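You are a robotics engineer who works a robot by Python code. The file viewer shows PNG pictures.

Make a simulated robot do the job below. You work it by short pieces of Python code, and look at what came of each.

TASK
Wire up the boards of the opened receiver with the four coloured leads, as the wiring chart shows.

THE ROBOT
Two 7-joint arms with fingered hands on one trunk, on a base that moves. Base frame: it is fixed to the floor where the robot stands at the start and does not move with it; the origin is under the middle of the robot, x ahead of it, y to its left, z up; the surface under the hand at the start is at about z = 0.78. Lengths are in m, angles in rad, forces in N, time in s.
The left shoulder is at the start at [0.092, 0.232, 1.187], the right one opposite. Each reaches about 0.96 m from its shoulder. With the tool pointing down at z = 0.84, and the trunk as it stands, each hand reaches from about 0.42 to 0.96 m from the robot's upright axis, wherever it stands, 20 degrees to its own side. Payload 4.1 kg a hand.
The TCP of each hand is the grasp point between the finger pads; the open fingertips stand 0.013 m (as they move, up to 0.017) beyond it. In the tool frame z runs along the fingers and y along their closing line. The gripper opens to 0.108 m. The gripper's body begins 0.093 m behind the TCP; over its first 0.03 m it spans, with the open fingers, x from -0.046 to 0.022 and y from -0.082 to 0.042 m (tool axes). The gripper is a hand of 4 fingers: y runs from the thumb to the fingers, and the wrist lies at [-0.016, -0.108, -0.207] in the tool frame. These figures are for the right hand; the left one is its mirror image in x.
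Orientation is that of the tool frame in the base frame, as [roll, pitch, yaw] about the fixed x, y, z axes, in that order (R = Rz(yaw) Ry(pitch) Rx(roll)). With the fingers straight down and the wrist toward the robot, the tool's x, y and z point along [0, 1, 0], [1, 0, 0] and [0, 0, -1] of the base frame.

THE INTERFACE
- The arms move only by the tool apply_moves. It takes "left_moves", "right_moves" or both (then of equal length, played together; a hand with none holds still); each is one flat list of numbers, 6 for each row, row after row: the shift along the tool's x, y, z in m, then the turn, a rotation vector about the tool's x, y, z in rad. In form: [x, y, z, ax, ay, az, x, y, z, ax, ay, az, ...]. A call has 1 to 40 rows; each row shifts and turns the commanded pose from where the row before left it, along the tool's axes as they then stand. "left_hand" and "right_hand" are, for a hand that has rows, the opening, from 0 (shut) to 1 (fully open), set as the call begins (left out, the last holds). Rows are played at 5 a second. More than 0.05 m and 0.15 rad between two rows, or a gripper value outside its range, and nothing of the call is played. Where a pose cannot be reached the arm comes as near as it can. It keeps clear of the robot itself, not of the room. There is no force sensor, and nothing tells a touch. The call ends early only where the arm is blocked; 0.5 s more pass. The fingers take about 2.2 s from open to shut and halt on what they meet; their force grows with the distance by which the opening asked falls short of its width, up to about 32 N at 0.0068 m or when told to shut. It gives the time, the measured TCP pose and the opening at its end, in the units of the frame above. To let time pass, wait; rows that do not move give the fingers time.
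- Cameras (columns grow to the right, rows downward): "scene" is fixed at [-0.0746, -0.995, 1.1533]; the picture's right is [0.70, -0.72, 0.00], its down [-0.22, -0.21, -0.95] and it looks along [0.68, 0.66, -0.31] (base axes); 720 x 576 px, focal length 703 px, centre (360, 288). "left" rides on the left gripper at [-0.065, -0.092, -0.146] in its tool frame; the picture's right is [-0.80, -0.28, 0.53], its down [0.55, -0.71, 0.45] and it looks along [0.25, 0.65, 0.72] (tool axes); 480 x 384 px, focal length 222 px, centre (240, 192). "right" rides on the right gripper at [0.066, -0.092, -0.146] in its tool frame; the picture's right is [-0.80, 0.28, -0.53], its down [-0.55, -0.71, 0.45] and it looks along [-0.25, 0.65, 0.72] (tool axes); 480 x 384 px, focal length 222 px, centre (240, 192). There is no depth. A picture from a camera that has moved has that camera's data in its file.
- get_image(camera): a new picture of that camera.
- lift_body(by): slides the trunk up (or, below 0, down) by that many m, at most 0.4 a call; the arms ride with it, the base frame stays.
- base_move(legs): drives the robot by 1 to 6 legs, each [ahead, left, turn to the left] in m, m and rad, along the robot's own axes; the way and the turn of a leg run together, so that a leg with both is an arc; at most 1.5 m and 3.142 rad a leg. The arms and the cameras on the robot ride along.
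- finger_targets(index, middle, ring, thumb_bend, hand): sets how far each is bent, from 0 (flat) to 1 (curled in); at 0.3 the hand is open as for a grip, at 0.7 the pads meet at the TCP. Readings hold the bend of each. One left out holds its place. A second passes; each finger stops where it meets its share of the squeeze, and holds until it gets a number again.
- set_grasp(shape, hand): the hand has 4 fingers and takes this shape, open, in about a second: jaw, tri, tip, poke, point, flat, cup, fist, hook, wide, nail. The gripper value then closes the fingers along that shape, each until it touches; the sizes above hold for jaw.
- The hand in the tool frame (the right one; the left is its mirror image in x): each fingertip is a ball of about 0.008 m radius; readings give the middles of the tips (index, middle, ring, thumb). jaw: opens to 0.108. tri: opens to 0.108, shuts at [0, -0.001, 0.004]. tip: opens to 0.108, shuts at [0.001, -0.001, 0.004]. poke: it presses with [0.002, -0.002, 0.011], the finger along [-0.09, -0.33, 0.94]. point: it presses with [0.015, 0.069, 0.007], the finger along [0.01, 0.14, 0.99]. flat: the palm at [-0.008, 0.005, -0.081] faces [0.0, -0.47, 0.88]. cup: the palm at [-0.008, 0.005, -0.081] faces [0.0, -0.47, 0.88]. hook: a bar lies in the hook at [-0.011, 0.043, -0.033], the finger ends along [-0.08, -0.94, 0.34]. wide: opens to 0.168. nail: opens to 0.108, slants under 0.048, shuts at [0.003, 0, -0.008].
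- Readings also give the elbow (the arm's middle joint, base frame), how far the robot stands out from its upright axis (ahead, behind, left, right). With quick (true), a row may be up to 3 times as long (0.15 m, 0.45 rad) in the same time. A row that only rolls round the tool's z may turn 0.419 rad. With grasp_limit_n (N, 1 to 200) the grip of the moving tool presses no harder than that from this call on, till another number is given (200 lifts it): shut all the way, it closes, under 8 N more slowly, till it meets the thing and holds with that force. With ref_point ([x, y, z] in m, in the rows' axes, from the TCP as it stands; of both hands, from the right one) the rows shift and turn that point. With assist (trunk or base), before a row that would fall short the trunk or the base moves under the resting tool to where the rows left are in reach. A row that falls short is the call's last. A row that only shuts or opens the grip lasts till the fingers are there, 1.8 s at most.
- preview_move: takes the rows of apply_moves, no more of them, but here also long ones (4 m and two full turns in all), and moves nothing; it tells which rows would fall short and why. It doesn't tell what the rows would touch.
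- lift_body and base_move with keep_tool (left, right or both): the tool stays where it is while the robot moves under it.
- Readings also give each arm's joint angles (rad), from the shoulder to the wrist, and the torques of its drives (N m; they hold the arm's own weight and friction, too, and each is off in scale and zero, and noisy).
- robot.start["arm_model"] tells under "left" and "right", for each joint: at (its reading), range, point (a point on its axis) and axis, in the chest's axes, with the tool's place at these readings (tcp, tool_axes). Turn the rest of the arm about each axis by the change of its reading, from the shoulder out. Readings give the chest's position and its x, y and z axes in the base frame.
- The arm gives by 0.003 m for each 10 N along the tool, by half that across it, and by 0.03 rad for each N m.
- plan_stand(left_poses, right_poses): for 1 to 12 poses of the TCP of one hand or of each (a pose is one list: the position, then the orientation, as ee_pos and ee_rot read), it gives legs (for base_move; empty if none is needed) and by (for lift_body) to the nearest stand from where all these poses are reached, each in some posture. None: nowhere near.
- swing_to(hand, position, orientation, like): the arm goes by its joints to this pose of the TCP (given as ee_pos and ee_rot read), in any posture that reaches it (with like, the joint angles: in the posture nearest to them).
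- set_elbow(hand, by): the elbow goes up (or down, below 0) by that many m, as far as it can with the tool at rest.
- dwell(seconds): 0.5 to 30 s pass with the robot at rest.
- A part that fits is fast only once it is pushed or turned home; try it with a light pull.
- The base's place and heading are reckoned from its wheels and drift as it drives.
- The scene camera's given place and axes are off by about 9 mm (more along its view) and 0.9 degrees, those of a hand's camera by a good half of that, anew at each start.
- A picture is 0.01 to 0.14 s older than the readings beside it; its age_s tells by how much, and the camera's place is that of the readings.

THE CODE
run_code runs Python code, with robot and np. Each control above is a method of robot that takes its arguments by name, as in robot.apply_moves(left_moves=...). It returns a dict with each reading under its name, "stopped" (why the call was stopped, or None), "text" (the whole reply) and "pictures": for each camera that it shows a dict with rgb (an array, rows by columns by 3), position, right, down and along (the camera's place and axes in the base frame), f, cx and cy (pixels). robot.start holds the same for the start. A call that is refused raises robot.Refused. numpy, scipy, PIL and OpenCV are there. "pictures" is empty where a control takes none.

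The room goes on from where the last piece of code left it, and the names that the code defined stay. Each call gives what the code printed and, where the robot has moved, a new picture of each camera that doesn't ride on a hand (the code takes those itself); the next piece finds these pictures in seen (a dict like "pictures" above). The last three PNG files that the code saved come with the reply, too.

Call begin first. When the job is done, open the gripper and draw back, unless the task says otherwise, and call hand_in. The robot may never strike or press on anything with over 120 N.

Request:
begin()

```text
The code runs in /workdir/runs/start0.
t: 0.0
left_ee_pos: [0.5611, -0.0386, 1.0452]
left_ee_rot: [-3.139, -0.003, 1.571]
left_finger_gap: 0.1075
left_shape: jaw
left_bend: [0.3, 0.3, 0.3, 0.3]
left_fingertips: [[-0.0088, 0.0612, 0.0038], [0.0101, 0.0617, 0.0047], [0.0275, 0.0619, 0.0], [0.006, -0.0617, 0.0013]]
left_joint angles: [1.681, 0.641, -1.203, 1.817, -1.997, 1.6, -1.635]
left_joint torques: [22.18, 7.62, 10.13, -1.77, 0.0, -0.17, 0.49]
left_elbow: [0.4595, 0.3127, 1.2654]
right_ee_pos: [0.4533, -0.4915, 1.0495]
right_ee_rot: [-3.139, -0.002, 1.569]
right_finger_gap: 0.1077
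right_shape: jaw
right_bend: [0.3, 0.3, 0.3, 0.3]
right_fingertips: [[0.0085, 0.0604, 0.0044], [-0.0101, 0.0614, 0.0041], [-0.0276, 0.0619, -0.0002], [-0.0069, -0.0617, 0.0018]]
right_joint angles: [0.091, 2.545, -0.777, 2.297, 0.553, 0.045, 1.672]
right_joint torques: [5.86, 12.95, 5.57, -6.15, 0.25, -0.06, 0.06]
right_elbow: [0.0746, -0.4733, 1.4698]
trunk travel left (down, up): [-0.67, 0.27]
robot x, y, heading: [-0.0042, 0.0002, 0.002]
stands out: [0.643, 0.289, 0.367, 0.573]
chest position: [0.0042, -0.0015, 1.1629]
chest axes: [[1.0, 0.0, -0.0033], [0.0, 1.0, 0.0016], [0.0033, -0.0016, 1.0]]
at 0 s; pictures: scene
```

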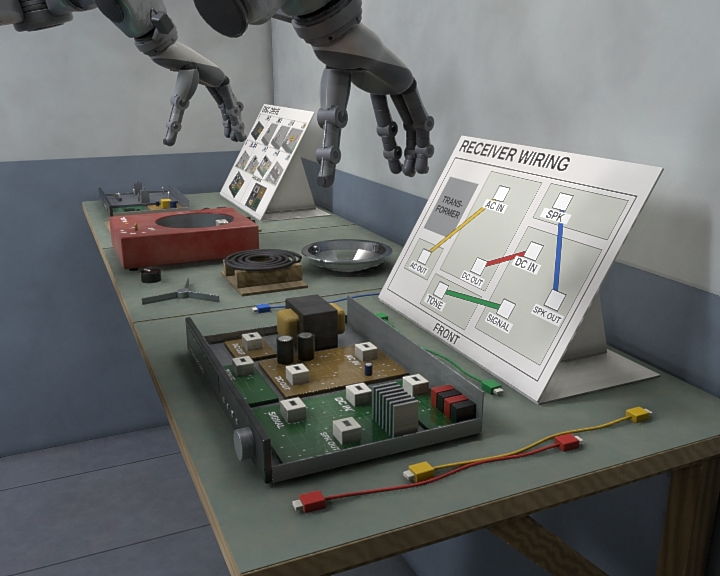

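```python
from PIL import Image
import numpy as np, time
print(robot.start.keys())
print(robot.start['arm_model'])
def save(p,name,s=2,crop=None):
    im=Image.fromarray(p['rgb'])
    if crop: im=im.crop(crop)
    im=im.resize((int(im.width*s),int(im.height*s)),Image.LANCZOS); im.save(name)
r=robot.get_image(camera='left'); print(r.keys()); pl=r['pictures']['left']
pr=robot.get_image(camera='right')['pictures']['right']
ps=robot.start['pictures']['scene']
save(pl,'l.png');save(pr,'r.png');save(ps,'s.png',2.5,(160,250,700,560))
print({k:v for k,v in pl.items() if k!='rgb'})
print({k:v for k,v in pr.items() if k!='rgb'})
print({k:v for k,v in ps.items() if k!='rgb'})
```

```text
dict_keys(['stopped', 'text', 't', 'left_ee_pos', 'left_ee_rot', 'left_finger_gap', 'left_shape', 'left_bend', 'left_fingertips', 'left_joint angles', 'left_joint torques', 'left_elbow', 'right_ee_pos', 'right_ee_rot', 'right_finger_gap', 'right_shape', 'right_bend', 'right_fingertips', 'right_joint angles', 'right_joint torques', 'right_elbow', 'trunk travel left (down, up)', 'robot x, y, heading', 'stands out', 'chest position', 'chest axes', 'pictures', 'arm_model'])
{'left': {'at': [1.68145, 0.63966, -1.20253, 1.81619, -1.99666, 1.60047, -1.6352], 'range': [[-1.15192, 2.96706], [-0.40143, 2.56563], [-2.56563, 2.56563], [0.03491, 2.51327], [-2.86234, 2.86234], [-2.00713, 2.00713], [-3.00197, 3.00197]], 'point': [[0.0662, 0.1675, 0.0002], [0.0878, 0.234, 0.0233], [0.1953, 0.2671, 0.0463], [0.4548, 0.3141, 0.1037], [0.489, 0.2102, 0.1176], [0.4448, -0.0179, 0.0928], [0.4781, -0.018, 0.049]], 'axis': [[0.001, -0.9558, -0.294], [-0.1135, -0.2922, 0.9496], [-0.9364, -0.2879, -0.2005], [0.2254, -0.0558, -0.9727], [-0.0334, 0.9973, -0.0649], [0.7936, 0.0659, 0.6049], [-0.6063, 0.0017, 0.7953]], 'slides':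 [False, False, False, False, False, False, False], 'tcp': [0.5542, -0.0346, -0.1135], 'tool_axes': [[-0.0003, 1.0, -0.0023], [1.0, 0.0003, 0.0056], [0.0056, -0.0023, -1.0]]}, 'right': {'at': [0.09058, 2.54469, -0.7758, 2.29633, 0.55275, 0.0452, 1.67255], 'range': [[-1.15192, 2.96706], [-0.40143, 2.56563], [-2.56563, 2.56563], [0.03491, 2.51327], [-2.86234, 2.86234], [-2.00713, 2.00713], [-3.00197, 3.00197]], 'point': [[0.0662, -0.1638, 0.0008], [0.0682, -0.2373, 0.001], [0.0614, -0.3018, 0.0958], [0.0696, -0.47, 0.3067], [0.1484, -0.4999, 0.2357], [0.3367, -0.5036, 0.0972], [0.37, -0.5037, 0.0535]], 'axis': [[-0.001, -0.9549, 0.2971], [-0.9956, -0.0269, -0.0896], [-0.0591, -0.5616, 0.8253], [0.6455, 0.6092, 0.4607], [0.609, -0.0464, -0.7918], [0.7914, 0.1027, 0.6026], [0.6059, -0.0015, -0.7955]], 'slides': [False, False, False, False, False, False, False], 'tcp': [0.446, -0.4878, -0.1092], 'tool_axes': [[-0.0001, 1.0, -0.0019], [1.0, 0.0001, 0.0052], [0.0052, -0.0019, -1.0]]}}
dict_keys(['stopped', 'text', 'taken', 'pictures'])
{'position': array([ 0.4689, -0.1033,  1.1906]), 'right': array([-0.2837, -0.7976, -0.5323]), 'down': array([-0.7064,  0.5492, -0.4466]), 'along': array([ 0.6485,  0.2493, -0.7192]), 'f': 221.9, 'cx': 240.0, 'cy': 192.0, 'age_s': 0.035}
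{'position': array([ 0.3611, -0.4252,  1.1952]), 'right': array([ 0.2854, -0.7976,  0.5314]), 'down': array([-0.7061, -0.5499, -0.4462]), 'along': array([ 0.6481, -0.2479, -0.7201]), 'f': 221.9, 'cx': 240.0, 'cy': 192.0, 'age_s': 0.047}
{'position': array([-0.0746, -0.995 ,  1.1533]), 'right': array([ 0.6984, -0.7157,  0.    ]), 'down': array([-0.219 , -0.2137, -0.952 ]), 'along': array([ 0.6814,  0.6649, -0.3059]), 'f': 703.4, 'cx': 360.0, 'cy': 288.0, 'age_s': 0.05}
at 0 s; pictures: l.png, r.png, s.png
```

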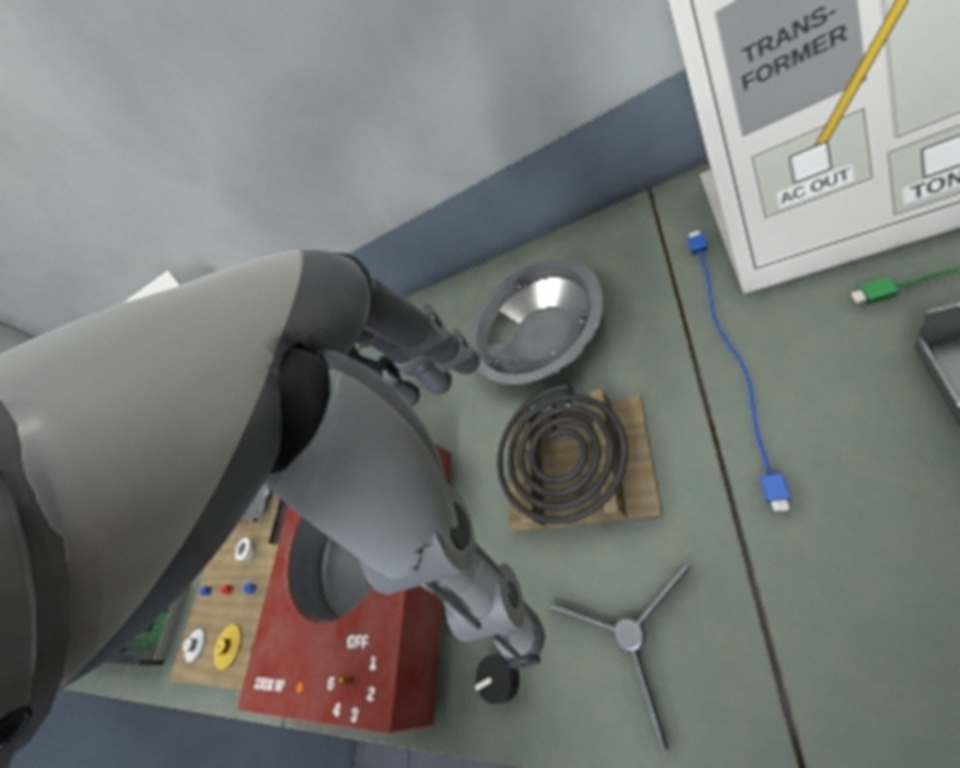

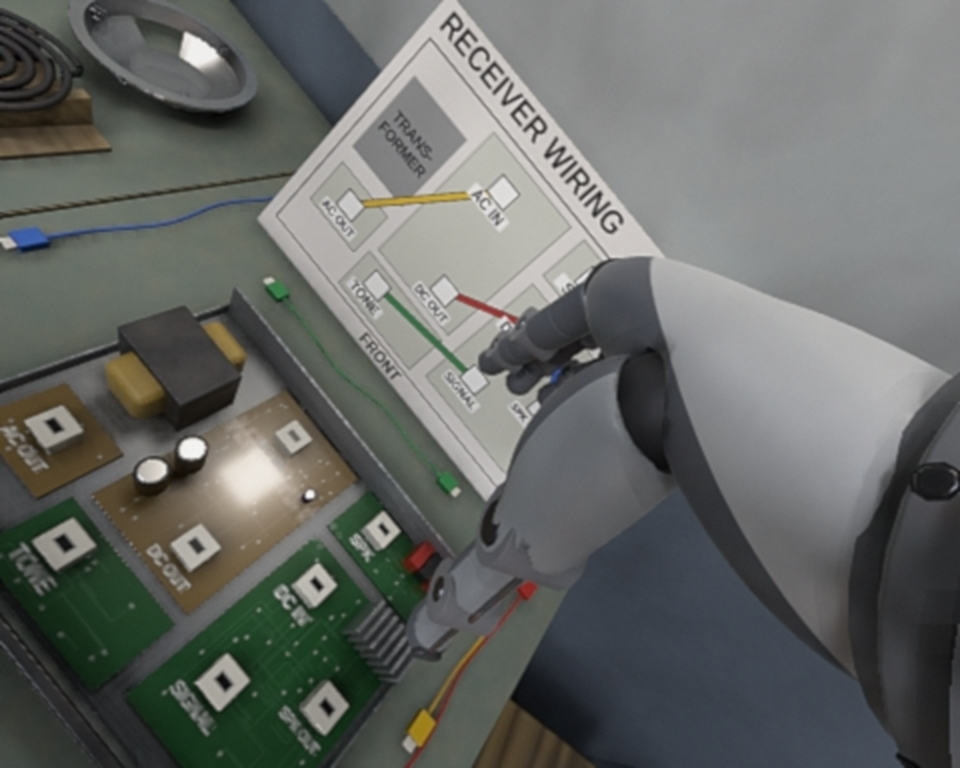

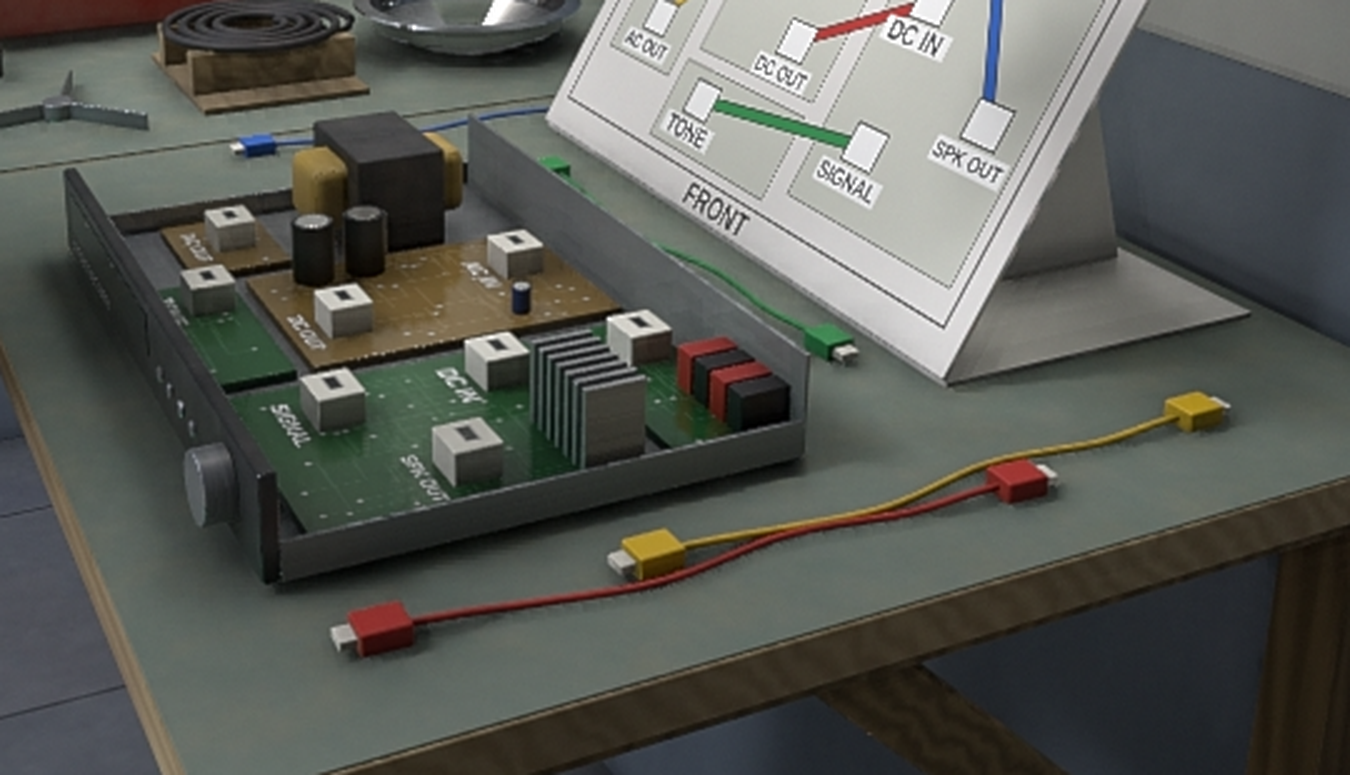

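```python
from scipy.spatial.transform import Rotation as Rot
import cv2, pickle
np.set_printoptions(precision=4,suppress=True,linewidth=150)
def ray(p,u,v):
    d=np.array(p['along'])+np.array(p['right'])*(u-p['cx'])/p['f']+np.array(p['down'])*(v-p['cy'])/p['f']
    return np.array(p['position']),d/np.linalg.norm(d)
def onz(p,u,v,z):
    o,d=ray(p,u,v); return o+d*(z-o[2])/d[2]
def proj(p,X):
    X=np.asarray(X,float)-p['position']; z=X@p['along']
    return np.stack([p['cx']+p['f']*(X@p['right'])/z,p['cy']+p['f']*(X@p['down'])/z],-1)
def tri(obs):
    A=np.zeros((3,3));b=np.zeros(3)
    for p,u,v in obs:
        o,d=ray(p,u,v);M=np.eye(3)-np.outer(d,d);A+=M;b+=M@o
    X=np.linalg.solve(A,b)
    return X,[np.round(proj(p,X)-[u,v],1) for p,u,v in obs]
S={'ACOUT':((231,213),(55,427)),'TONE':((208,275),(65,543)),'DCOUT':((344,294),(196,546)),'ACIN':((516,239),(293,436)),'DCIN':((498,343),(315,582)),'SIG':((334,381),(223,680)),'SPKOUT':((468,432),(326,705)),'SPK':((640,321),(381,528))}
for k,(a,b) in S.items():
    print(k,tri([(ps,160+a[0]/2.5,250+a[1]/2.5),(pr,b[0]/2,b[1]/2)]))
for k,a in {'redA':(380,625),'redB':(1018,480),'yelA':(652,552),'yelB':(1195,410),'grnR':(828,340),'grnL':(555,165),'bluA':(258,145)}.items():
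    print(k,onz(ps,160+a[0]/2.5,250+a[1]/2.5,0.786))
for k,a in {'yelA':(421,727),'redB':(527,590),'grnR':(448,482),'grnL':(277,290),'bluA':(28,239)}.items():
    print(k,onz(pr,a[0]/2,a[1]/2,0.786))
for k,a in {'bluA':(775,488),'bluB':(697,243),'grnL':(880,290),'chartL':(743,292)}.items():
    print(k,onz(pl,a[0]/2,a[1]/2,0.786))
for k,a in {'chartR':(540,402),'chartRback':(660,375),'rcvFR':(270,483),'rcvBR':(482,433),'tableFR':(235,575),'tableR':(720,440)}.items():
    print(k,onz(ps,a[0],a[1],0.78))
```

```text
ACOUT (array([ 0.4531, -0.2823,  0.8058]), [array([ 1.7, -0.1]), array([-2.1,  0.5])])
TONE (array([ 0.3958, -0.3386,  0.805 ]), [array([ 1.7, -0.1]), array([-2.2,  0.8])])
DCOUT (array([ 0.4259, -0.4046,  0.8061]), [array([ 1.3, -0.3]), array([-1.2,  0.5])])
ACIN (array([ 0.5337, -0.415 ,  0.8059]), [array([ 1.1, -0.5]), array([-0.9,  0.4])])
DCIN (array([ 0.4395, -0.4932,  0.8057]), [array([ 0.8, -0.3]), array([-0.6,  0.3])])
SIG (array([ 0.3637, -0.4694,  0.8058]), [array([ 1.1, -0.2]), array([-0.9,  0.6])])
SPKOUT (array([ 0.3726, -0.5417,  0.8056]), [array([ 0.9, -0.3]), array([-0.6,  0.4])])
SPK (array([ 0.5017, -0.5235,  0.8054]), [array([ 0.3, -0.2]), array([-0.2,  0.1])])
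redA [ 0.2772 -0.5927  0.786 ]
redB [ 0.5247 -0.7041  0.786 ]
yelA [ 0.38   -0.6316  0.786 ]
yelB [ 0.6333 -0.73    0.786 ]
grnR [ 0.5797 -0.5749  0.786 ]
grnL [ 0.6674 -0.3176  0.786 ]
bluA [ 0.5642 -0.1596  0.786 ]
yelA [ 0.3843 -0.6295  0.786 ]
redB [ 0.5258 -0.7013  0.786 ]
grnR [ 0.5863 -0.5741  0.786 ]
grnL [ 0.6754 -0.3152  0.786 ]
bluA [ 0.5768 -0.1522  0.786 ]
bluA [ 0.57   -0.1556  0.786 ]
bluB [ 0.8236 -0.2555  0.786 ]
grnL [ 0.6676 -0.318   0.786 ]
chartL [ 0.7381 -0.2481  0.786 ]
chartR [ 0.5943 -0.6323  0.78  ]
chartRback [ 0.7644 -0.7014  0.78  ]
rcvFR [ 0.2735 -0.5382  0.78  ]
rcvBR [ 0.4884 -0.6257  0.78  ]
tableFR [ 0.177 -0.616  0.78 ]
tableR [ 0.6489 -0.8108  0.78  ]
at 0 s; pictures: none, as the robot has not moved
```

```python
ST={k:v for k,v in robot.start.items()}
def upd(r):
    for k,v in r.items():
        if k not in('pictures',): ST[k]=v
    if r.get('stopped'): print('STOPPED:',r['stopped'])
    return r
def meas(h): return np.array(ST[h+'_ee_pos'],float),Rot.from_euler('xyz',ST[h+'_ee_rot']).as_matrix()
CMD={h:meas(h) for h in('left','right')}
def rows_to(p0,R0,p1,R1,ds=0.03,da=0.1,nmin=1):
    rv=Rot.from_matrix(R0.T@R1).as_rotvec()
    n=max(nmin,int(np.ceil(np.linalg.norm(p1-p0)/ds-1e-9)),int(np.ceil(np.linalg.norm(rv)/da-1e-9)))
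    rows=[];R=R0.copy()
    for i in range(n):
        rows.append(list(R.T@(p1-p0)/n)+list(rv/n)); R=R@Rot.from_rotvec(rv/n).as_matrix()
    return rows
def flat(rows): return [float(x) for r in rows for x in r]
def path_rows(h,wps,ds=0.03,da=0.1):
    p,R=CMD[h];rows=[]
    for p1,R1 in wps:
        p1=p if p1 is None else np.array(p1,float); R1=R if R1 is None else R1
        rows+=rows_to(p,R,p1,R1,ds,da);p,R=p1,R1
    return rows,p,R
def err(h):
    p,R=meas(h);return (p-CMD[h][0])*1000,np.degrees(Rot.from_matrix(R@CMD[h][1].T).as_rotvec())
def go(h,wps,ds=0.03,da=0.1,grip=None,verbose=True,**kw):
    rows,p,R=path_rows(h,wps,ds,da)
    for i in range(0,len(rows),40):
        a={h+'_moves':flat(rows[i:i+40])}
        if grip is not None: a[h+'_hand']=grip
        r=upd(robot.apply_moves(**a,**kw))
        if r['stopped']:
            CMD[h]=meas(h);print(r['text']);return r
    CMD[h]=(p,R)
    if verbose:
        e=err(h);print(h,'at',meas(h)[0],'err mm',np.round(e[0],1),'deg',np.round(e[1],2),'gap',ST[h+'_finger_gap'],'q',np.round(ST[h+'_joint angles'],2))
    return r
def prev(h,wps):
    rows,p,R=path_rows(h,wps,0.05,0.15)
    r=robot.preview_move(**{h+'_moves':flat(rows)});print(r['text'][:900]);return r
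PICS=[]
def snap(c):
    p=robot.get_image(camera=c)['pictures'][c];p['cam']=c
    if c!='scene': p['tcp']=meas(c)
    PICS.append(p);p['id']=len(PICS)-1;return p
r=upd(robot.set_grasp(shape='tip',hand='right'));print(r['text'])
save(snap('right'),'r.png');save(snap('scene'),'s.png',3,(250,0,500,220))
```

```text
t: 0.9
left_ee_pos: [0.5608, -0.0382, 1.0454]
left_ee_rot: [-3.139, -0.003, 1.571]
left_finger_gap: 0.1075
left_shape: jaw
left_bend: [0.3, 0.3, 0.3, 0.3]
left_fingertips: [[-0.0088, 0.0612, 0.0038], [0.0101, 0.0617, 0.0047], [0.0275, 0.0619, 0.0], [0.006, -0.0617, 0.0013]]
left_joint angles: [1.682, 0.641, -1.203, 1.817, -1.995, 1.6, -1.635]
left_joint torques: [22.02, 7.75, 9.79, -1.88, -0.03, -0.17, 0.4]
left_elbow: [0.4595, 0.3127, 1.2654]
right_ee_pos: [0.4531, -0.4911, 1.0494]
right_ee_rot: [-3.139, -0.002, 1.569]
right_finger_gap: 0.1001
right_shape: tip
right_bend: [0.31, 0.9, 0.93, 0.31]
right_fingertips: [[0.0011, 0.0611, 0.0029], [-0.0094, -0.0041, -0.0448], [-0.0268, -0.0079, -0.0565], [-0.0069, -0.0617, 0.0018]]
right_joint angles: [0.089, 2.545, -0.775, 2.297, 0.553, 0.045, 1.674]
right_joint torques: [5.42, 12.51, 6.46, -6.45, 0.17, -0.11, -0.02]
right_elbow: [0.0771, -0.4691, 1.4677]
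trunk travel left (down, up): [-0.67, 0.27]
robot x, y, heading: [-0.0042, 0.0002, 0.002]
stands out: [0.643, 0.289, 0.367, 0.572]
chest position: [0.0041, -0.0015, 1.1629]
chest axes: [[1.0, 0.0, -0.0032], [0.0, 1.0, 0.0016], [0.0032, -0.0016, 1.0]]
at 2 s; pictures: scene, r.png, s.png
```

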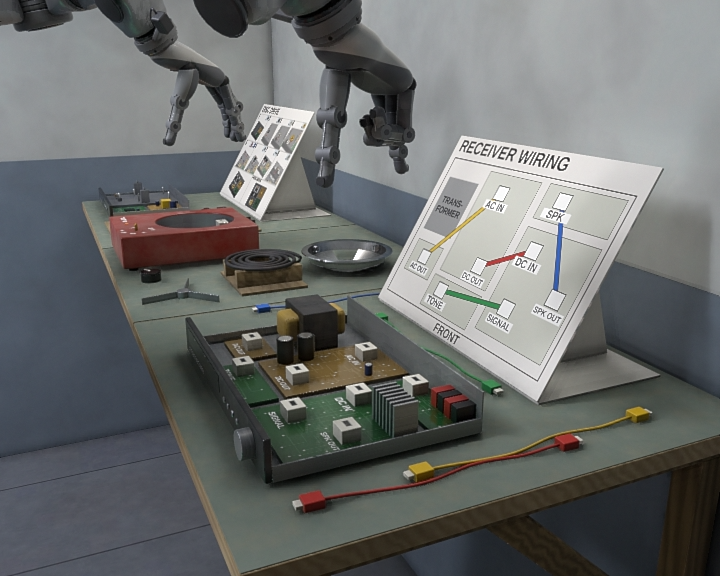

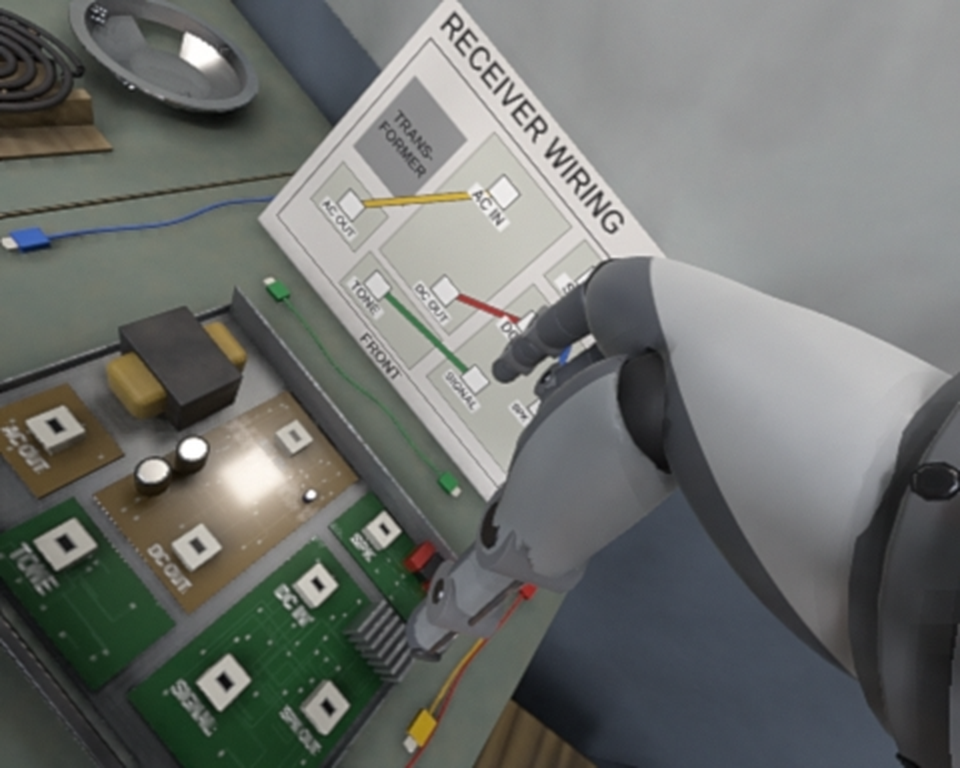

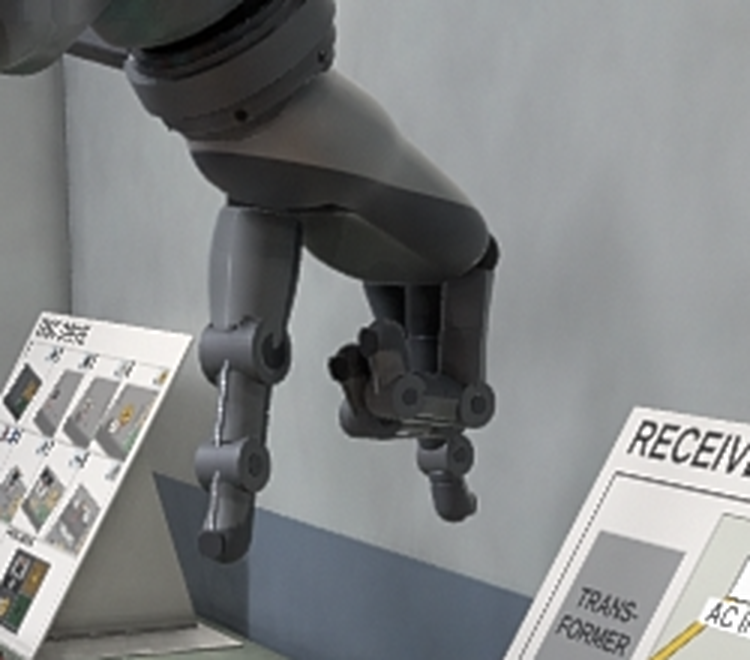

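```python
from scipy.optimize import least_squares
AM=robot.start['arm_model']
def chest(): return np.array(ST['chest position']),np.array(ST['chest axes']).T
def fk(h,q,ch=None,pts=False):
    m=AM[h];cp,cR=ch if ch else chest()
    R=np.eye(3);t=np.zeros(3);P=[]
    for i in range(7):
        a=np.array(m['axis'][i]);a=a/np.linalg.norm(a);pt=np.array(m['point'][i])
        P.append(cp+cR@(R@pt+t))
        Ri=Rot.from_rotvec(a*(q[i]-m['at'][i])).as_matrix()
        t=t+R@(pt-Ri@pt);R=R@Ri
    p=cp+cR@(R@np.array(m['tcp'])+t);Rt=cR@R@np.array(m['tool_axes']).T
    return (p,Rt,np.array(P)) if pts else (p,Rt)
for h in('left','right'):
    p,R=fk(h,ST[h+'_joint angles']);print(p-meas(h)[0],Rot.from_matrix(R@meas(h)[1].T).as_rotvec())
TH=np.radians(-22);U=np.array([np.cos(TH),np.sin(TH),0]);V=np.array([-np.sin(TH),np.cos(TH),0]);EZ=np.array([0,0,1.])
CAMT={'right':dict(p=np.array([0.066,-0.092,-0.146]),R=np.array([[-0.80,0.28,-0.53],[-0.55,-0.71,0.45],[-0.25,0.65,0.72]]).T)}
for h,p in(('left',pl),('right',pr)):
    p0=np.array(robot.start[h+'_ee_pos']);R0=Rot.from_euler('xyz',robot.start[h+'_ee_rot']).as_matrix()
    CAMT[h]=dict(p=R0.T@(p['position']-p0),R=R0.T@np.array([p['right'],p['down'],p['along']]).T);print(CAMT[h])
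def Rdown(yaw_deg):
    # tool y points along yaw
    a=np.radians(yaw_deg);y=np.array([np.cos(a),np.sin(a),0]);z=-EZ;return np.array([np.cross(y,z),y,z]).T
def rx(d):return Rot.from_euler('x',d,degrees=True).as_matrix()
def ry(d):return Rot.from_euler('y',d,degrees=True).as_matrix()
def rz(d):return Rot.from_euler('z',d,degrees=True).as_matrix()
def cam_pose(h,R,target,dist,px=(170,170)):
    C=CAMT[h];d=C['R']@np.array([(px[0]-240)/221.9,(px[1]-192)/221.9,1]);d/=np.linalg.norm(d)
    return np.array(target)-R@d*dist-R@C['p']
R1=Rdown(-22)@rx(25)
print(R1, R1@CAMT['right']['R'][:,2])
p1=cam_pose('right',R1,[0.41,-0.50,0.80],0.27,(150,200));print(p1)
prev('right',[(p1,R1)])
```

```text
[-0.0031  0.0027  0.0023] [-0.0038 -0.0042  0.0003]
[-0.0036  0.0023  0.0016] [-0.0014 -0.0032  0.0009]
{'p': array([-0.0642, -0.0926, -0.1454]), 'R': array([[-0.7991,  0.548 ,  0.247 ],
       [-0.2825, -0.7051,  0.6504],
       [ 0.5306,  0.4501,  0.7183]])}
{'p': array([ 0.0664, -0.0927, -0.1453]), 'R': array([[-0.796 , -0.5521, -0.2482],
       [ 0.2854, -0.704 ,  0.6504],
       [-0.5337,  0.4469,  0.7179]])}
[[ 0.3746  0.8403 -0.3918]
 [ 0.9272 -0.3395  0.1583]
 [ 0.     -0.4226 -0.9063]] [ 0.1723 -0.3373 -0.9255]
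[ 0.3871 -0.5771  0.8984]
every row is in reach
right fingertips at the last pose, as now bent (base frame): [[0.436, -0.595, 0.871], [0.398, -0.592, 0.947], [0.392, -0.608, 0.957], [0.331, -0.562, 0.923]]
at 5 s; pictures: scene
```

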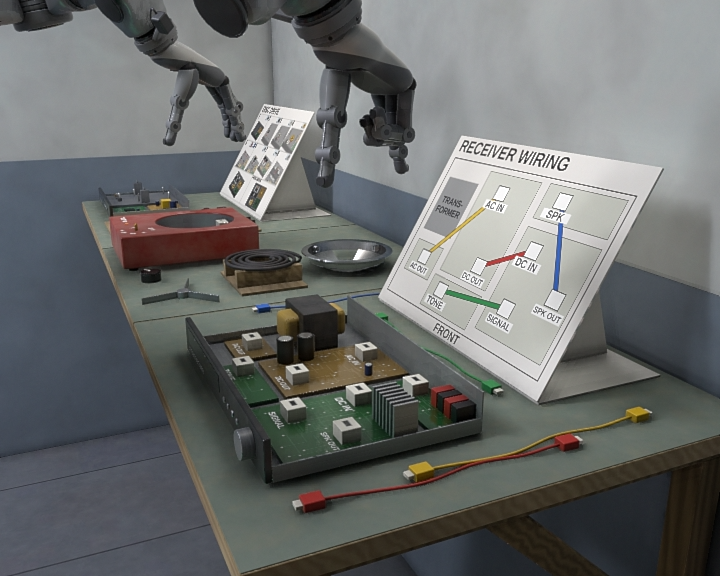

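```python
upd(robot.set_grasp(shape='fist',hand='right'))
go('right',[(p1,R1)])
a=snap('right');save(a,'r.png',3)
```

```text
right at [ 0.3884 -0.5779  0.8991] err mm [ 1.3 -0.8  0.7] deg [ 0.07 -0.44  0.07] gap 0.0001 q [-0.63  2.55 -0.58  2.    0.46  0.2   2.11]
at 10 s; pictures: scene, r.png
```

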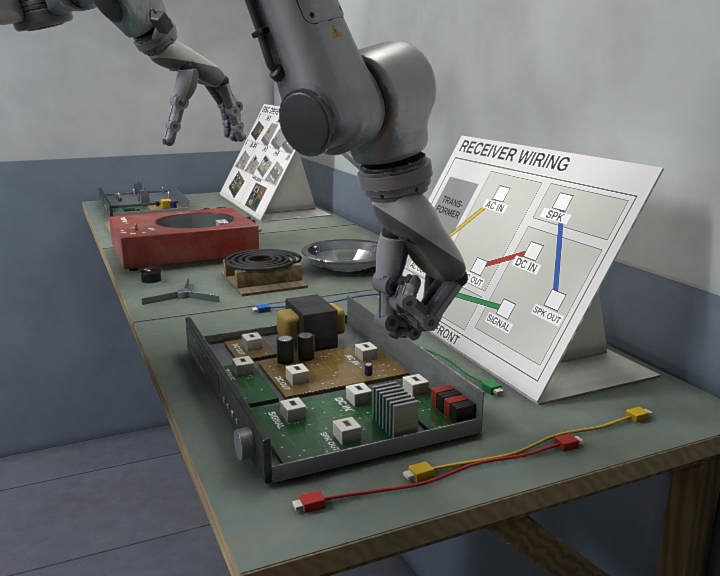

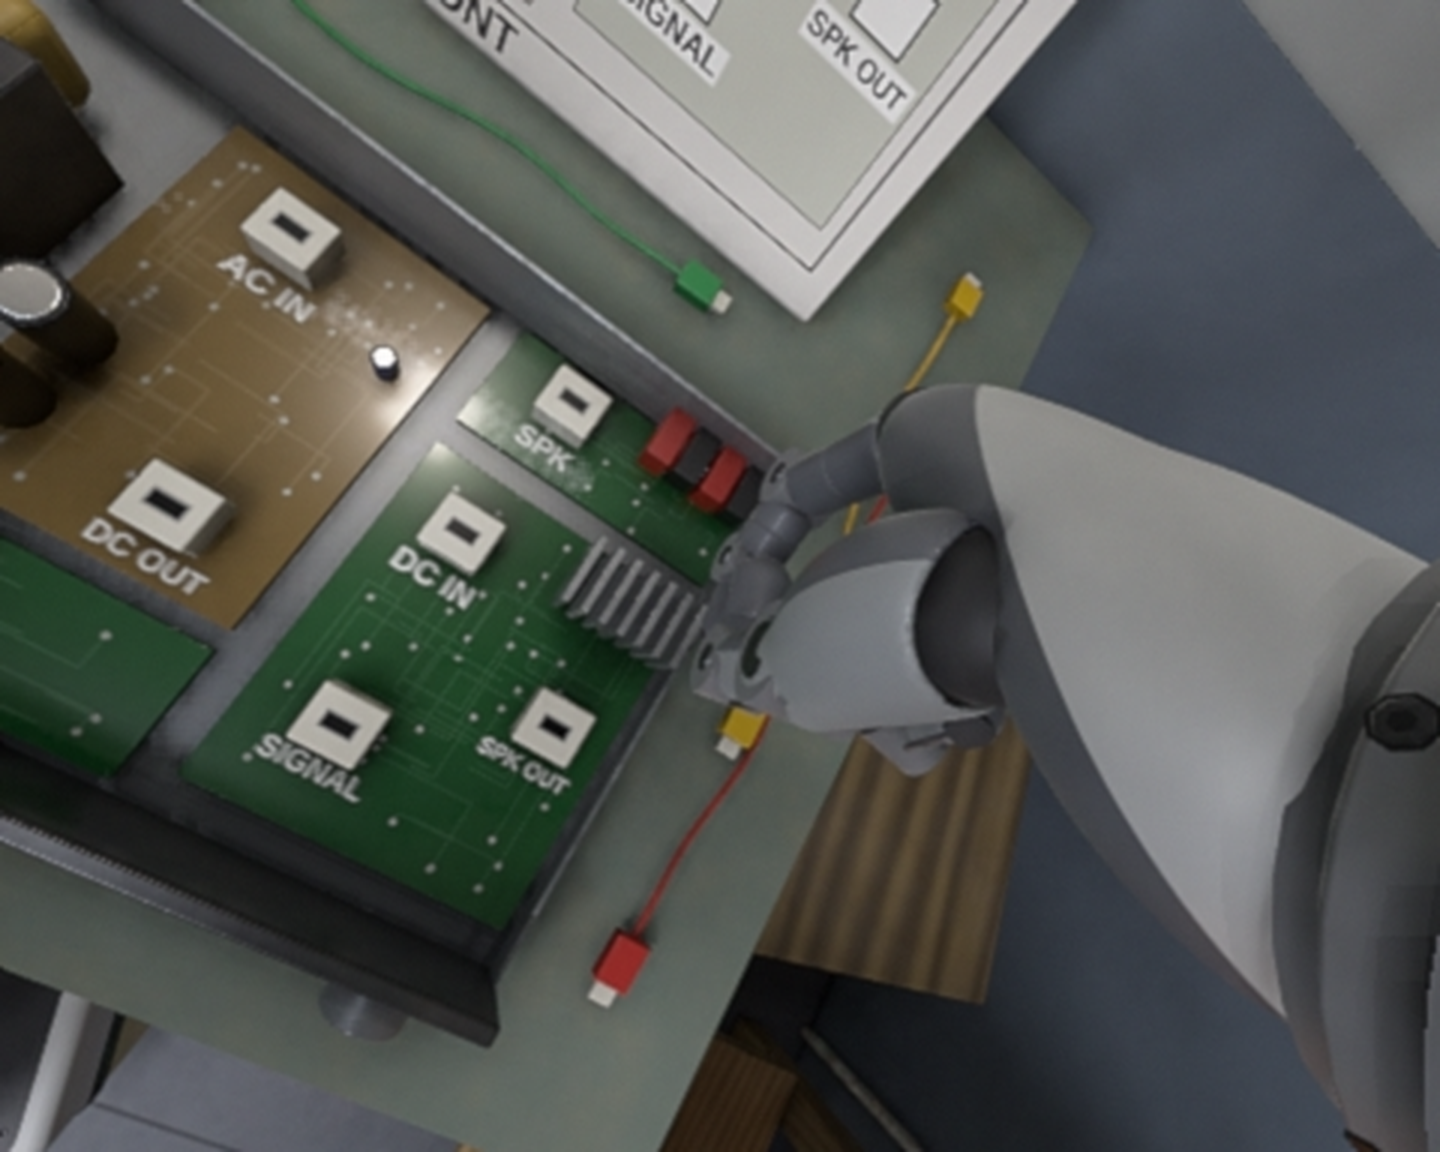

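```python
go('right',[([0.45,-0.36,1.05],Rdown(15))])
print(ST['robot x, y, heading'])
r=upd(robot.base_move(legs=[[-0.05,-0.21,0],[0,0,float(np.radians(-22))]]));print(r['text'])
CMD={h:meas(h) for h in('left','right')}
```

```text
right at [ 0.4485 -0.3617  1.05  ] err mm [-1.5 -1.7  0. ] deg [-0.   -0.21  0.08] gap 0.0001 q [ 0.04  2.54 -0.54  2.44  0.26 -0.01  1.91]
[-0.0042, 0.0002, 0.002]
t: 16.0
left_ee_pos: [0.4598, -0.45, 1.0455]
left_ee_rot: [-3.141, -0.004, 1.199]
left_finger_gap: 0.1075
left_shape: jaw
left_bend: [0.3, 0.3, 0.3, 0.3]
left_fingertips: [[-0.0088, 0.0612, 0.0038], [0.0101, 0.0617, 0.0047], [0.0275, 0.0619, 0.0], [0.006, -0.0617, 0.0013]]
left_joint angles: [1.681, 0.639, -1.203, 1.815, -1.997, 1.6, -1.635]
left_joint torques: [23.12, 7.04, 9.87, -1.43, 0.05, -0.08, 0.44]
left_elbow: [0.4917, -0.0882, 1.2666]
right_ee_pos: [0.2391, -0.7095, 1.0491]
right_ee_rot: [3.138, 0.003, 1.461]
right_finger_gap: 0.0001
right_shape: fist
right_bend: [0.73, 1.0, 1.0, 1.0]
right_fingertips: [[0.0077, 0.0157, -0.0149], [-0.0111, -0.007, -0.0621], [-0.027, -0.0098, -0.0677], [0.009, 0.0209, -0.0266]]
right_joint angles: [0.038, 2.545, -0.536, 2.44, 0.264, -0.009, 1.908]
right_joint torques: [6.57, 9.42, 5.23, -6.07, 0.2, -0.2, -0.06]
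right_elbow: [-0.1345, -0.6785, 1.4749]
trunk travel left (down, up): [-0.671, 0.269]
robot x, y, heading: [-0.0503, -0.2137, -0.37]
stands out: [0.643, 0.289, 0.368, 0.547]
chest position: [-0.0464, -0.214, 1.1635]
chest axes: [[0.9314, -0.364, -0.0035], [0.364, 0.9314, 0.0006], [0.0031, -0.0019, 1.0]]
at 16 s; pictures: scene
```

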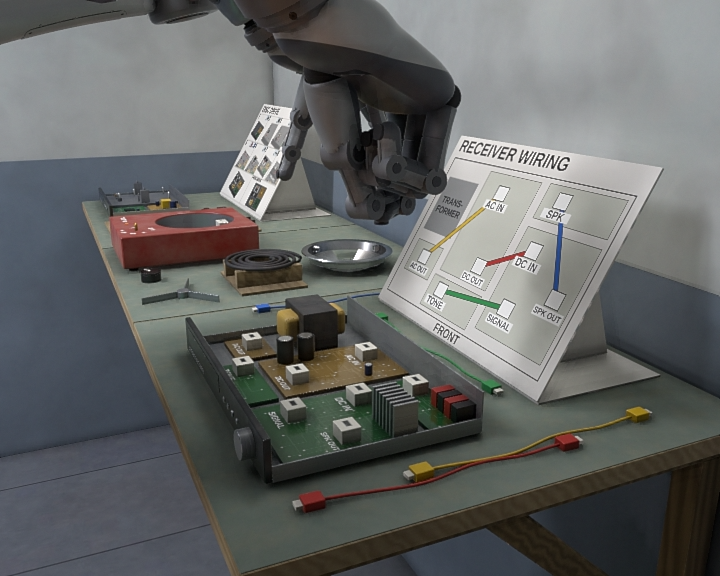

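```python
def W(u,v,z): return u*U+v*V+z*EZ
def T(p): p=np.asarray(p);return np.stack([p@U,p@V,p@EZ],-1)
def RT(yaw,tx=0,ty=0): return Rdown(-22+yaw)@rx(tx)@ry(ty)
for n,p in (('left',meas('left')[0]),('right',meas('right')[0])): print(n,T(p))
go('left',[(W(0.56,0.05,1.05),RT(-20))],grip=None)
upd(robot.set_grasp(shape='fist',hand='left'))
CAL=[]
ctr=W(0.57,-0.25,0.805)
views=[(RT(0,25),ctr,0.32,(160,200)),(RT(45,15),ctr,0.33,(170,190)),(RT(90,0,-20),ctr,0.32,(190,200)),(RT(90,0,25),ctr,0.33,(170,220))]
for R,t,d,px in views:
    p=cam_pose('right',R,t,d,px);print(T(p), T(R[:,2]))
```

```text
left [ 0.5949 -0.245   1.0455]
right [ 0.4875 -0.5683  1.0491]
left at [ 0.5356 -0.1658  1.0488] err mm [-2.4 -2.4 -1.2] deg [-0.12  0.46  0.13] gap 0.1075 q [ 1.3   1.55 -1.07  2.09 -1.66  1.04 -2.56]
[ 0.568  -0.3221  0.9531] [-0.4226  0.     -0.9063]
[ 0.5844 -0.333   0.955 ] [-0.183  -0.183  -0.9659]
[ 0.565  -0.3322  0.9321] [ 0.342   0.     -0.9397]
[ 0.6744 -0.3046  0.921 ] [-0.4226 -0.     -0.9063]
at 21 s; pictures: scene
```

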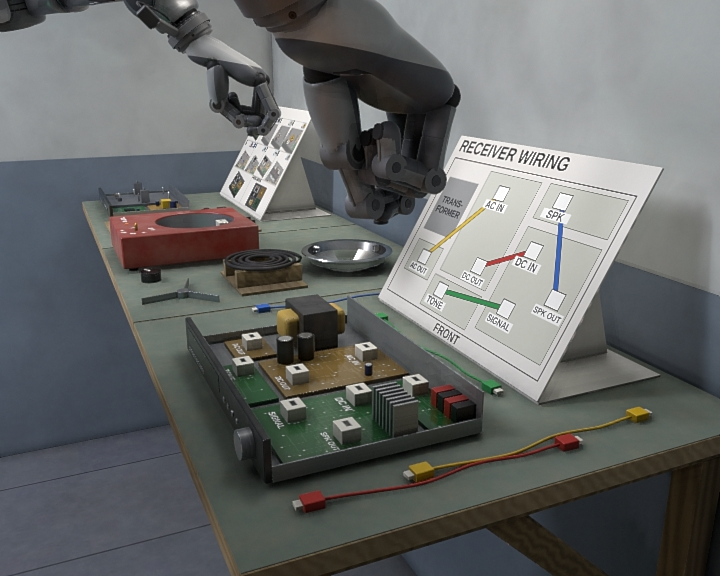

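```python
views[3]=(RT(90,10,12),ctr,0.33,(170,220))
ims=[]
for R,t,d,px in views:
    p=cam_pose('right',R,t,d,px)
    go('right',[(p,R)])
    a=snap('right');CAL.append(a);ims.append(a['rgb'])
Image.fromarray(np.vstack([np.hstack(ims[:2]),np.hstack(ims[2:])])).resize((1440,1152),Image.LANCZOS).save('r.png')
```

```text
right at [ 0.3562 -0.5678  0.9808] err mm [-49.8 -56.4  27.7] deg [-1.8  -7.07  4.54] gap 0.0001 q [-1.14  2.56  1.15  2.29  1.41 -0.96  1.45]
right at [ 0.3715 -0.5836  0.984 ] err mm [-45.6 -55.9  29. ] deg [-1.64 -7.17  4.34] gap 0.0001 q [-1.04  2.51  0.97  2.27  1.42 -0.57  0.61]
right at [ 0.353  -0.5772  0.959 ] err mm [-46.4 -57.5  26.9] deg [-1.69 -6.88  4.36] gap 0.0001 q [-1.06  2.39  0.67  2.34  0.8  -0.02  0.11]
right at [ 0.3918 -0.5691  0.9722] err mm [-101.9  -67.5   23.3] deg [ -2.69 -26.09   6.14] gap 0.0001 q [-1.14  2.56  0.83  1.87 -0.39  0.48  1.53]
at 30 s; pictures: scene, r.png
```

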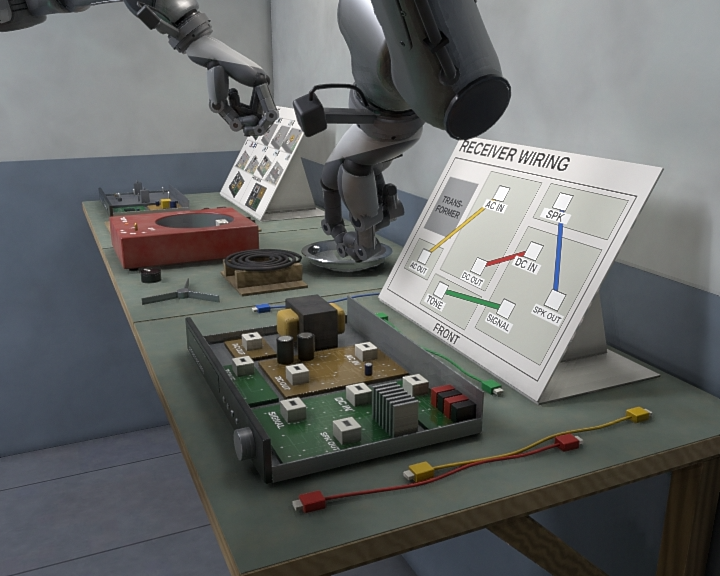

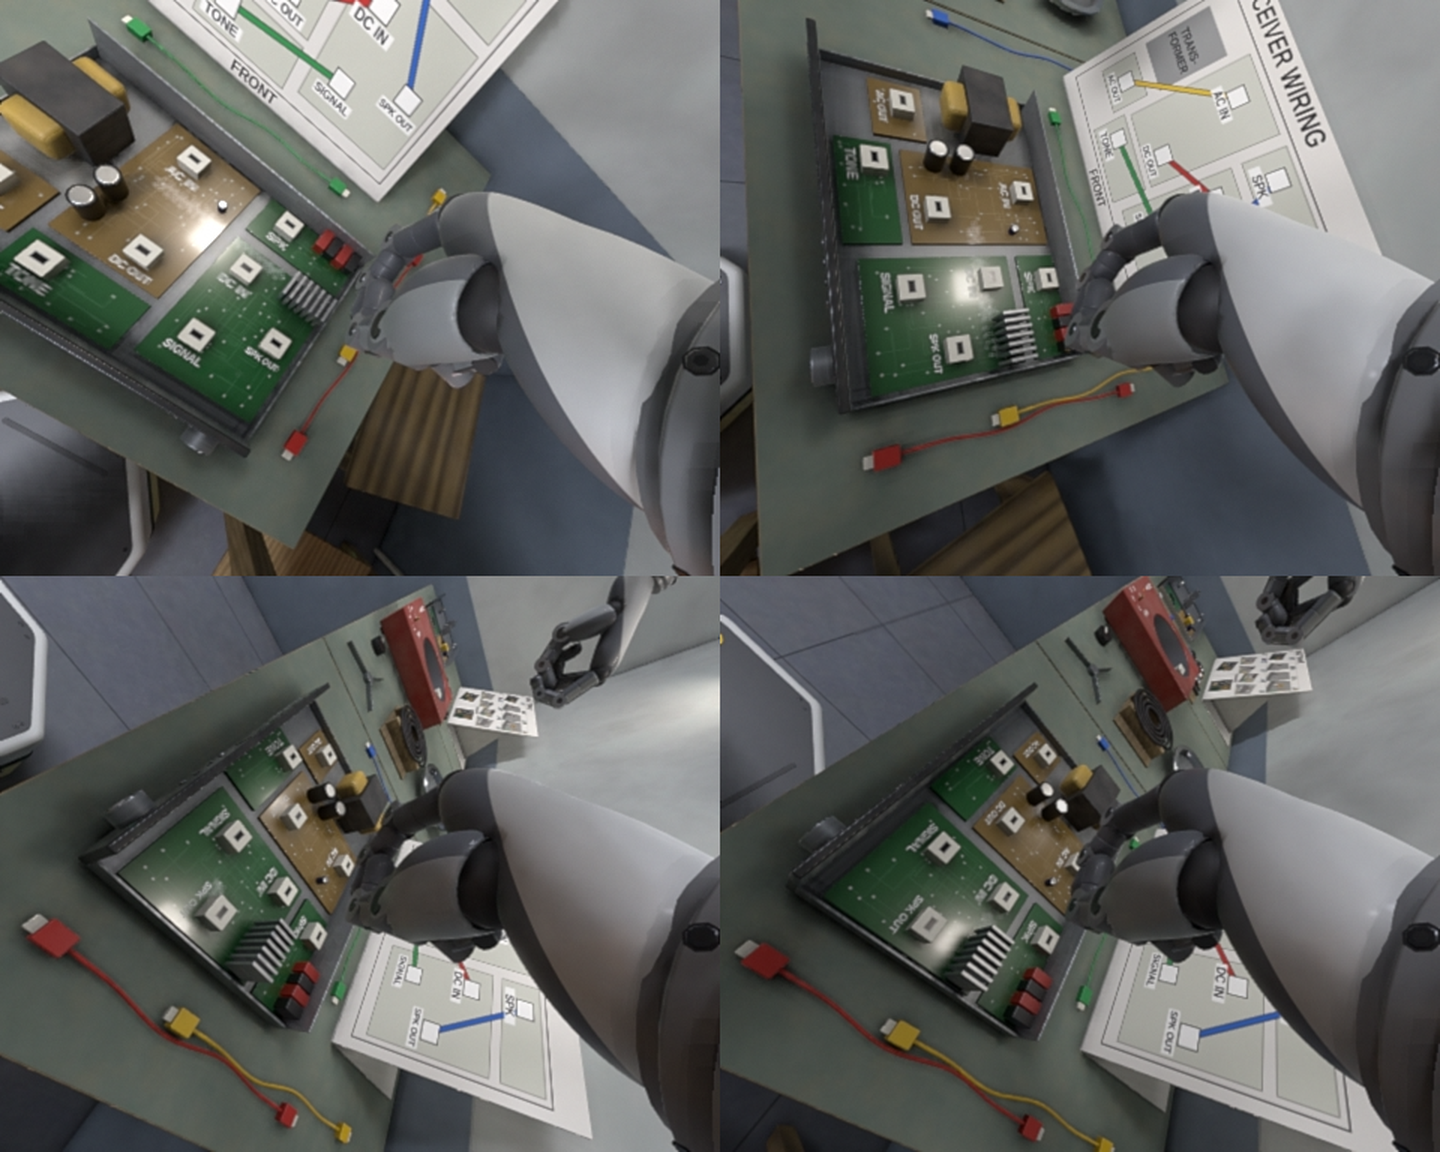

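```python
print(ST['text']);print(ST.keys())
def ik(h,p,R,q0,ch=None,w=1e-3):
    rg=np.array(AM[h]['range'])
    def f(q):
        pp,RR=fk(h,q,ch);return np.r_[pp-p,0.3*Rot.from_matrix(RR@R.T).as_rotvec(),w*(q-q0)]
    s=least_squares(f,np.clip(q0,rg[:,0]+1e-3,rg[:,1]-1e-3),bounds=(rg[:,0],rg[:,1]),max_nfev=60)
    return s.x,np.linalg.norm(s.fun[:6])
for h in('left','right'):
    p,R,P=fk(h,ST[h+'_joint angles'],pts=True);print(T(P),T(p))
```

```text
t: 29.5
left_ee_pos: [0.5368, -0.1656, 1.0487]
left_ee_rot: [-3.137, 0.007, 0.84]
left_finger_gap: 0.0
left_shape: fist
left_bend: [0.75, 1.0, 1.0, 0.97]
left_fingertips: [[-0.0082, 0.012, -0.0168], [0.0112, -0.0079, -0.0617], [0.0269, -0.0101, -0.0676], [-0.0092, 0.0192, -0.0295]]
left_joint angles: [1.304, 1.548, -1.07, 2.094, -1.656, 1.042, -2.552]
left_joint torques: [15.3, 8.6, 9.87, -1.54, 0.7, -0.68, 0.45]
left_elbow: [0.3837, 0.245, 1.2627]
right_ee_pos: [0.3918, -0.5691, 0.9722]
right_ee_rot: [-3.082, 0.236, 2.828]
right_finger_gap: 0.0001
right_shape: fist
right_bend: [0.73, 1.0, 1.0, 1.0]
right_fingertips: [[0.0077, 0.0157, -0.0149], [-0.0111, -0.007, -0.0621], [-0.027, -0.0098, -0.0677], [0.009, 0.0209, -0.0266]]
right_joint angles: [-1.143, 2.559, 0.826, 1.869, -0.389, 0.475, 1.529]
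right_joint torques: [13.68, -0.84, 10.08, -3.15, 0.98, -0.28, 0.04]
right_elbow: [0.0525, -0.7672, 1.3426]
right hand out of reach, approached as far as the arm can: row 3 (row 3: joint 1, 2 at its end (1 is at the shoulder); short by 0.008 m and 0.052 rad)
right joints allow a turn about the tool's z of: [1.222, 0.0]
trunk travel left (down, up): [-0.671, 0.269]
robot x, y, heading: [-0.0503, -0.2137, -0.37]
stands out: [0.583, 0.289, 0.658, 0.562]
chest position: [-0.046, -0.2137, 1.1645]
chest axes: [[0.9316, -0.3634, -0.0037], [0.3634, 0.9316, -0.0006], [0.0036, -0.0008, 1.0]]
dict_keys(['stopped', 'text', 't', 'left_ee_pos', 'left_ee_rot', 'left_finger_gap', 'left_shape', 'left_bend', 'left_fingertips', 'left_joint angles', 'left_joint torques', 'left_elbow', 'right_ee_pos', 'right_ee_rot', 'right_finger_gap', 'right_shape', 'right_bend', 'right_fingertips', 'right_joint angles', 'right_joint torques', 'right_elbow', 'trunk travel left (down, up)', 'robot x, y, heading', 'stands out', 'chest position', 'chest axes', 'pictures', 'arm_model', "right joints allow a turn about the tool's z of", "left joints allow a turn about the tool's z of", 'right hand out of reach, approached as far as the arm can'])
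[[ 0.1016 -0.0471  1.1644]
 [ 0.1218  0.0221  1.1795]
 [ 0.1556  0.1294  1.2023]
 [ 0.2641  0.3697  1.2601]
 [ 0.3566  0.3108  1.2713]
 [ 0.4593  0.1014  1.2571]
 [ 0.4903  0.0898  1.2131]] [0.555  0.0479 1.0502]
[[ 0.1056 -0.3784  1.1652]
 [ 0.0866 -0.4483  1.1774]
 [ 0.1539 -0.5232  1.2327]
 [ 0.336  -0.6872  1.3458]
 [ 0.423  -0.649   1.2899]
 [ 0.5449 -0.4789  1.1857]
 [ 0.5536 -0.4479  1.1412]] [ 0.5728 -0.3812  0.9748]
at 30 s; pictures: none, as the robot has not moved
```

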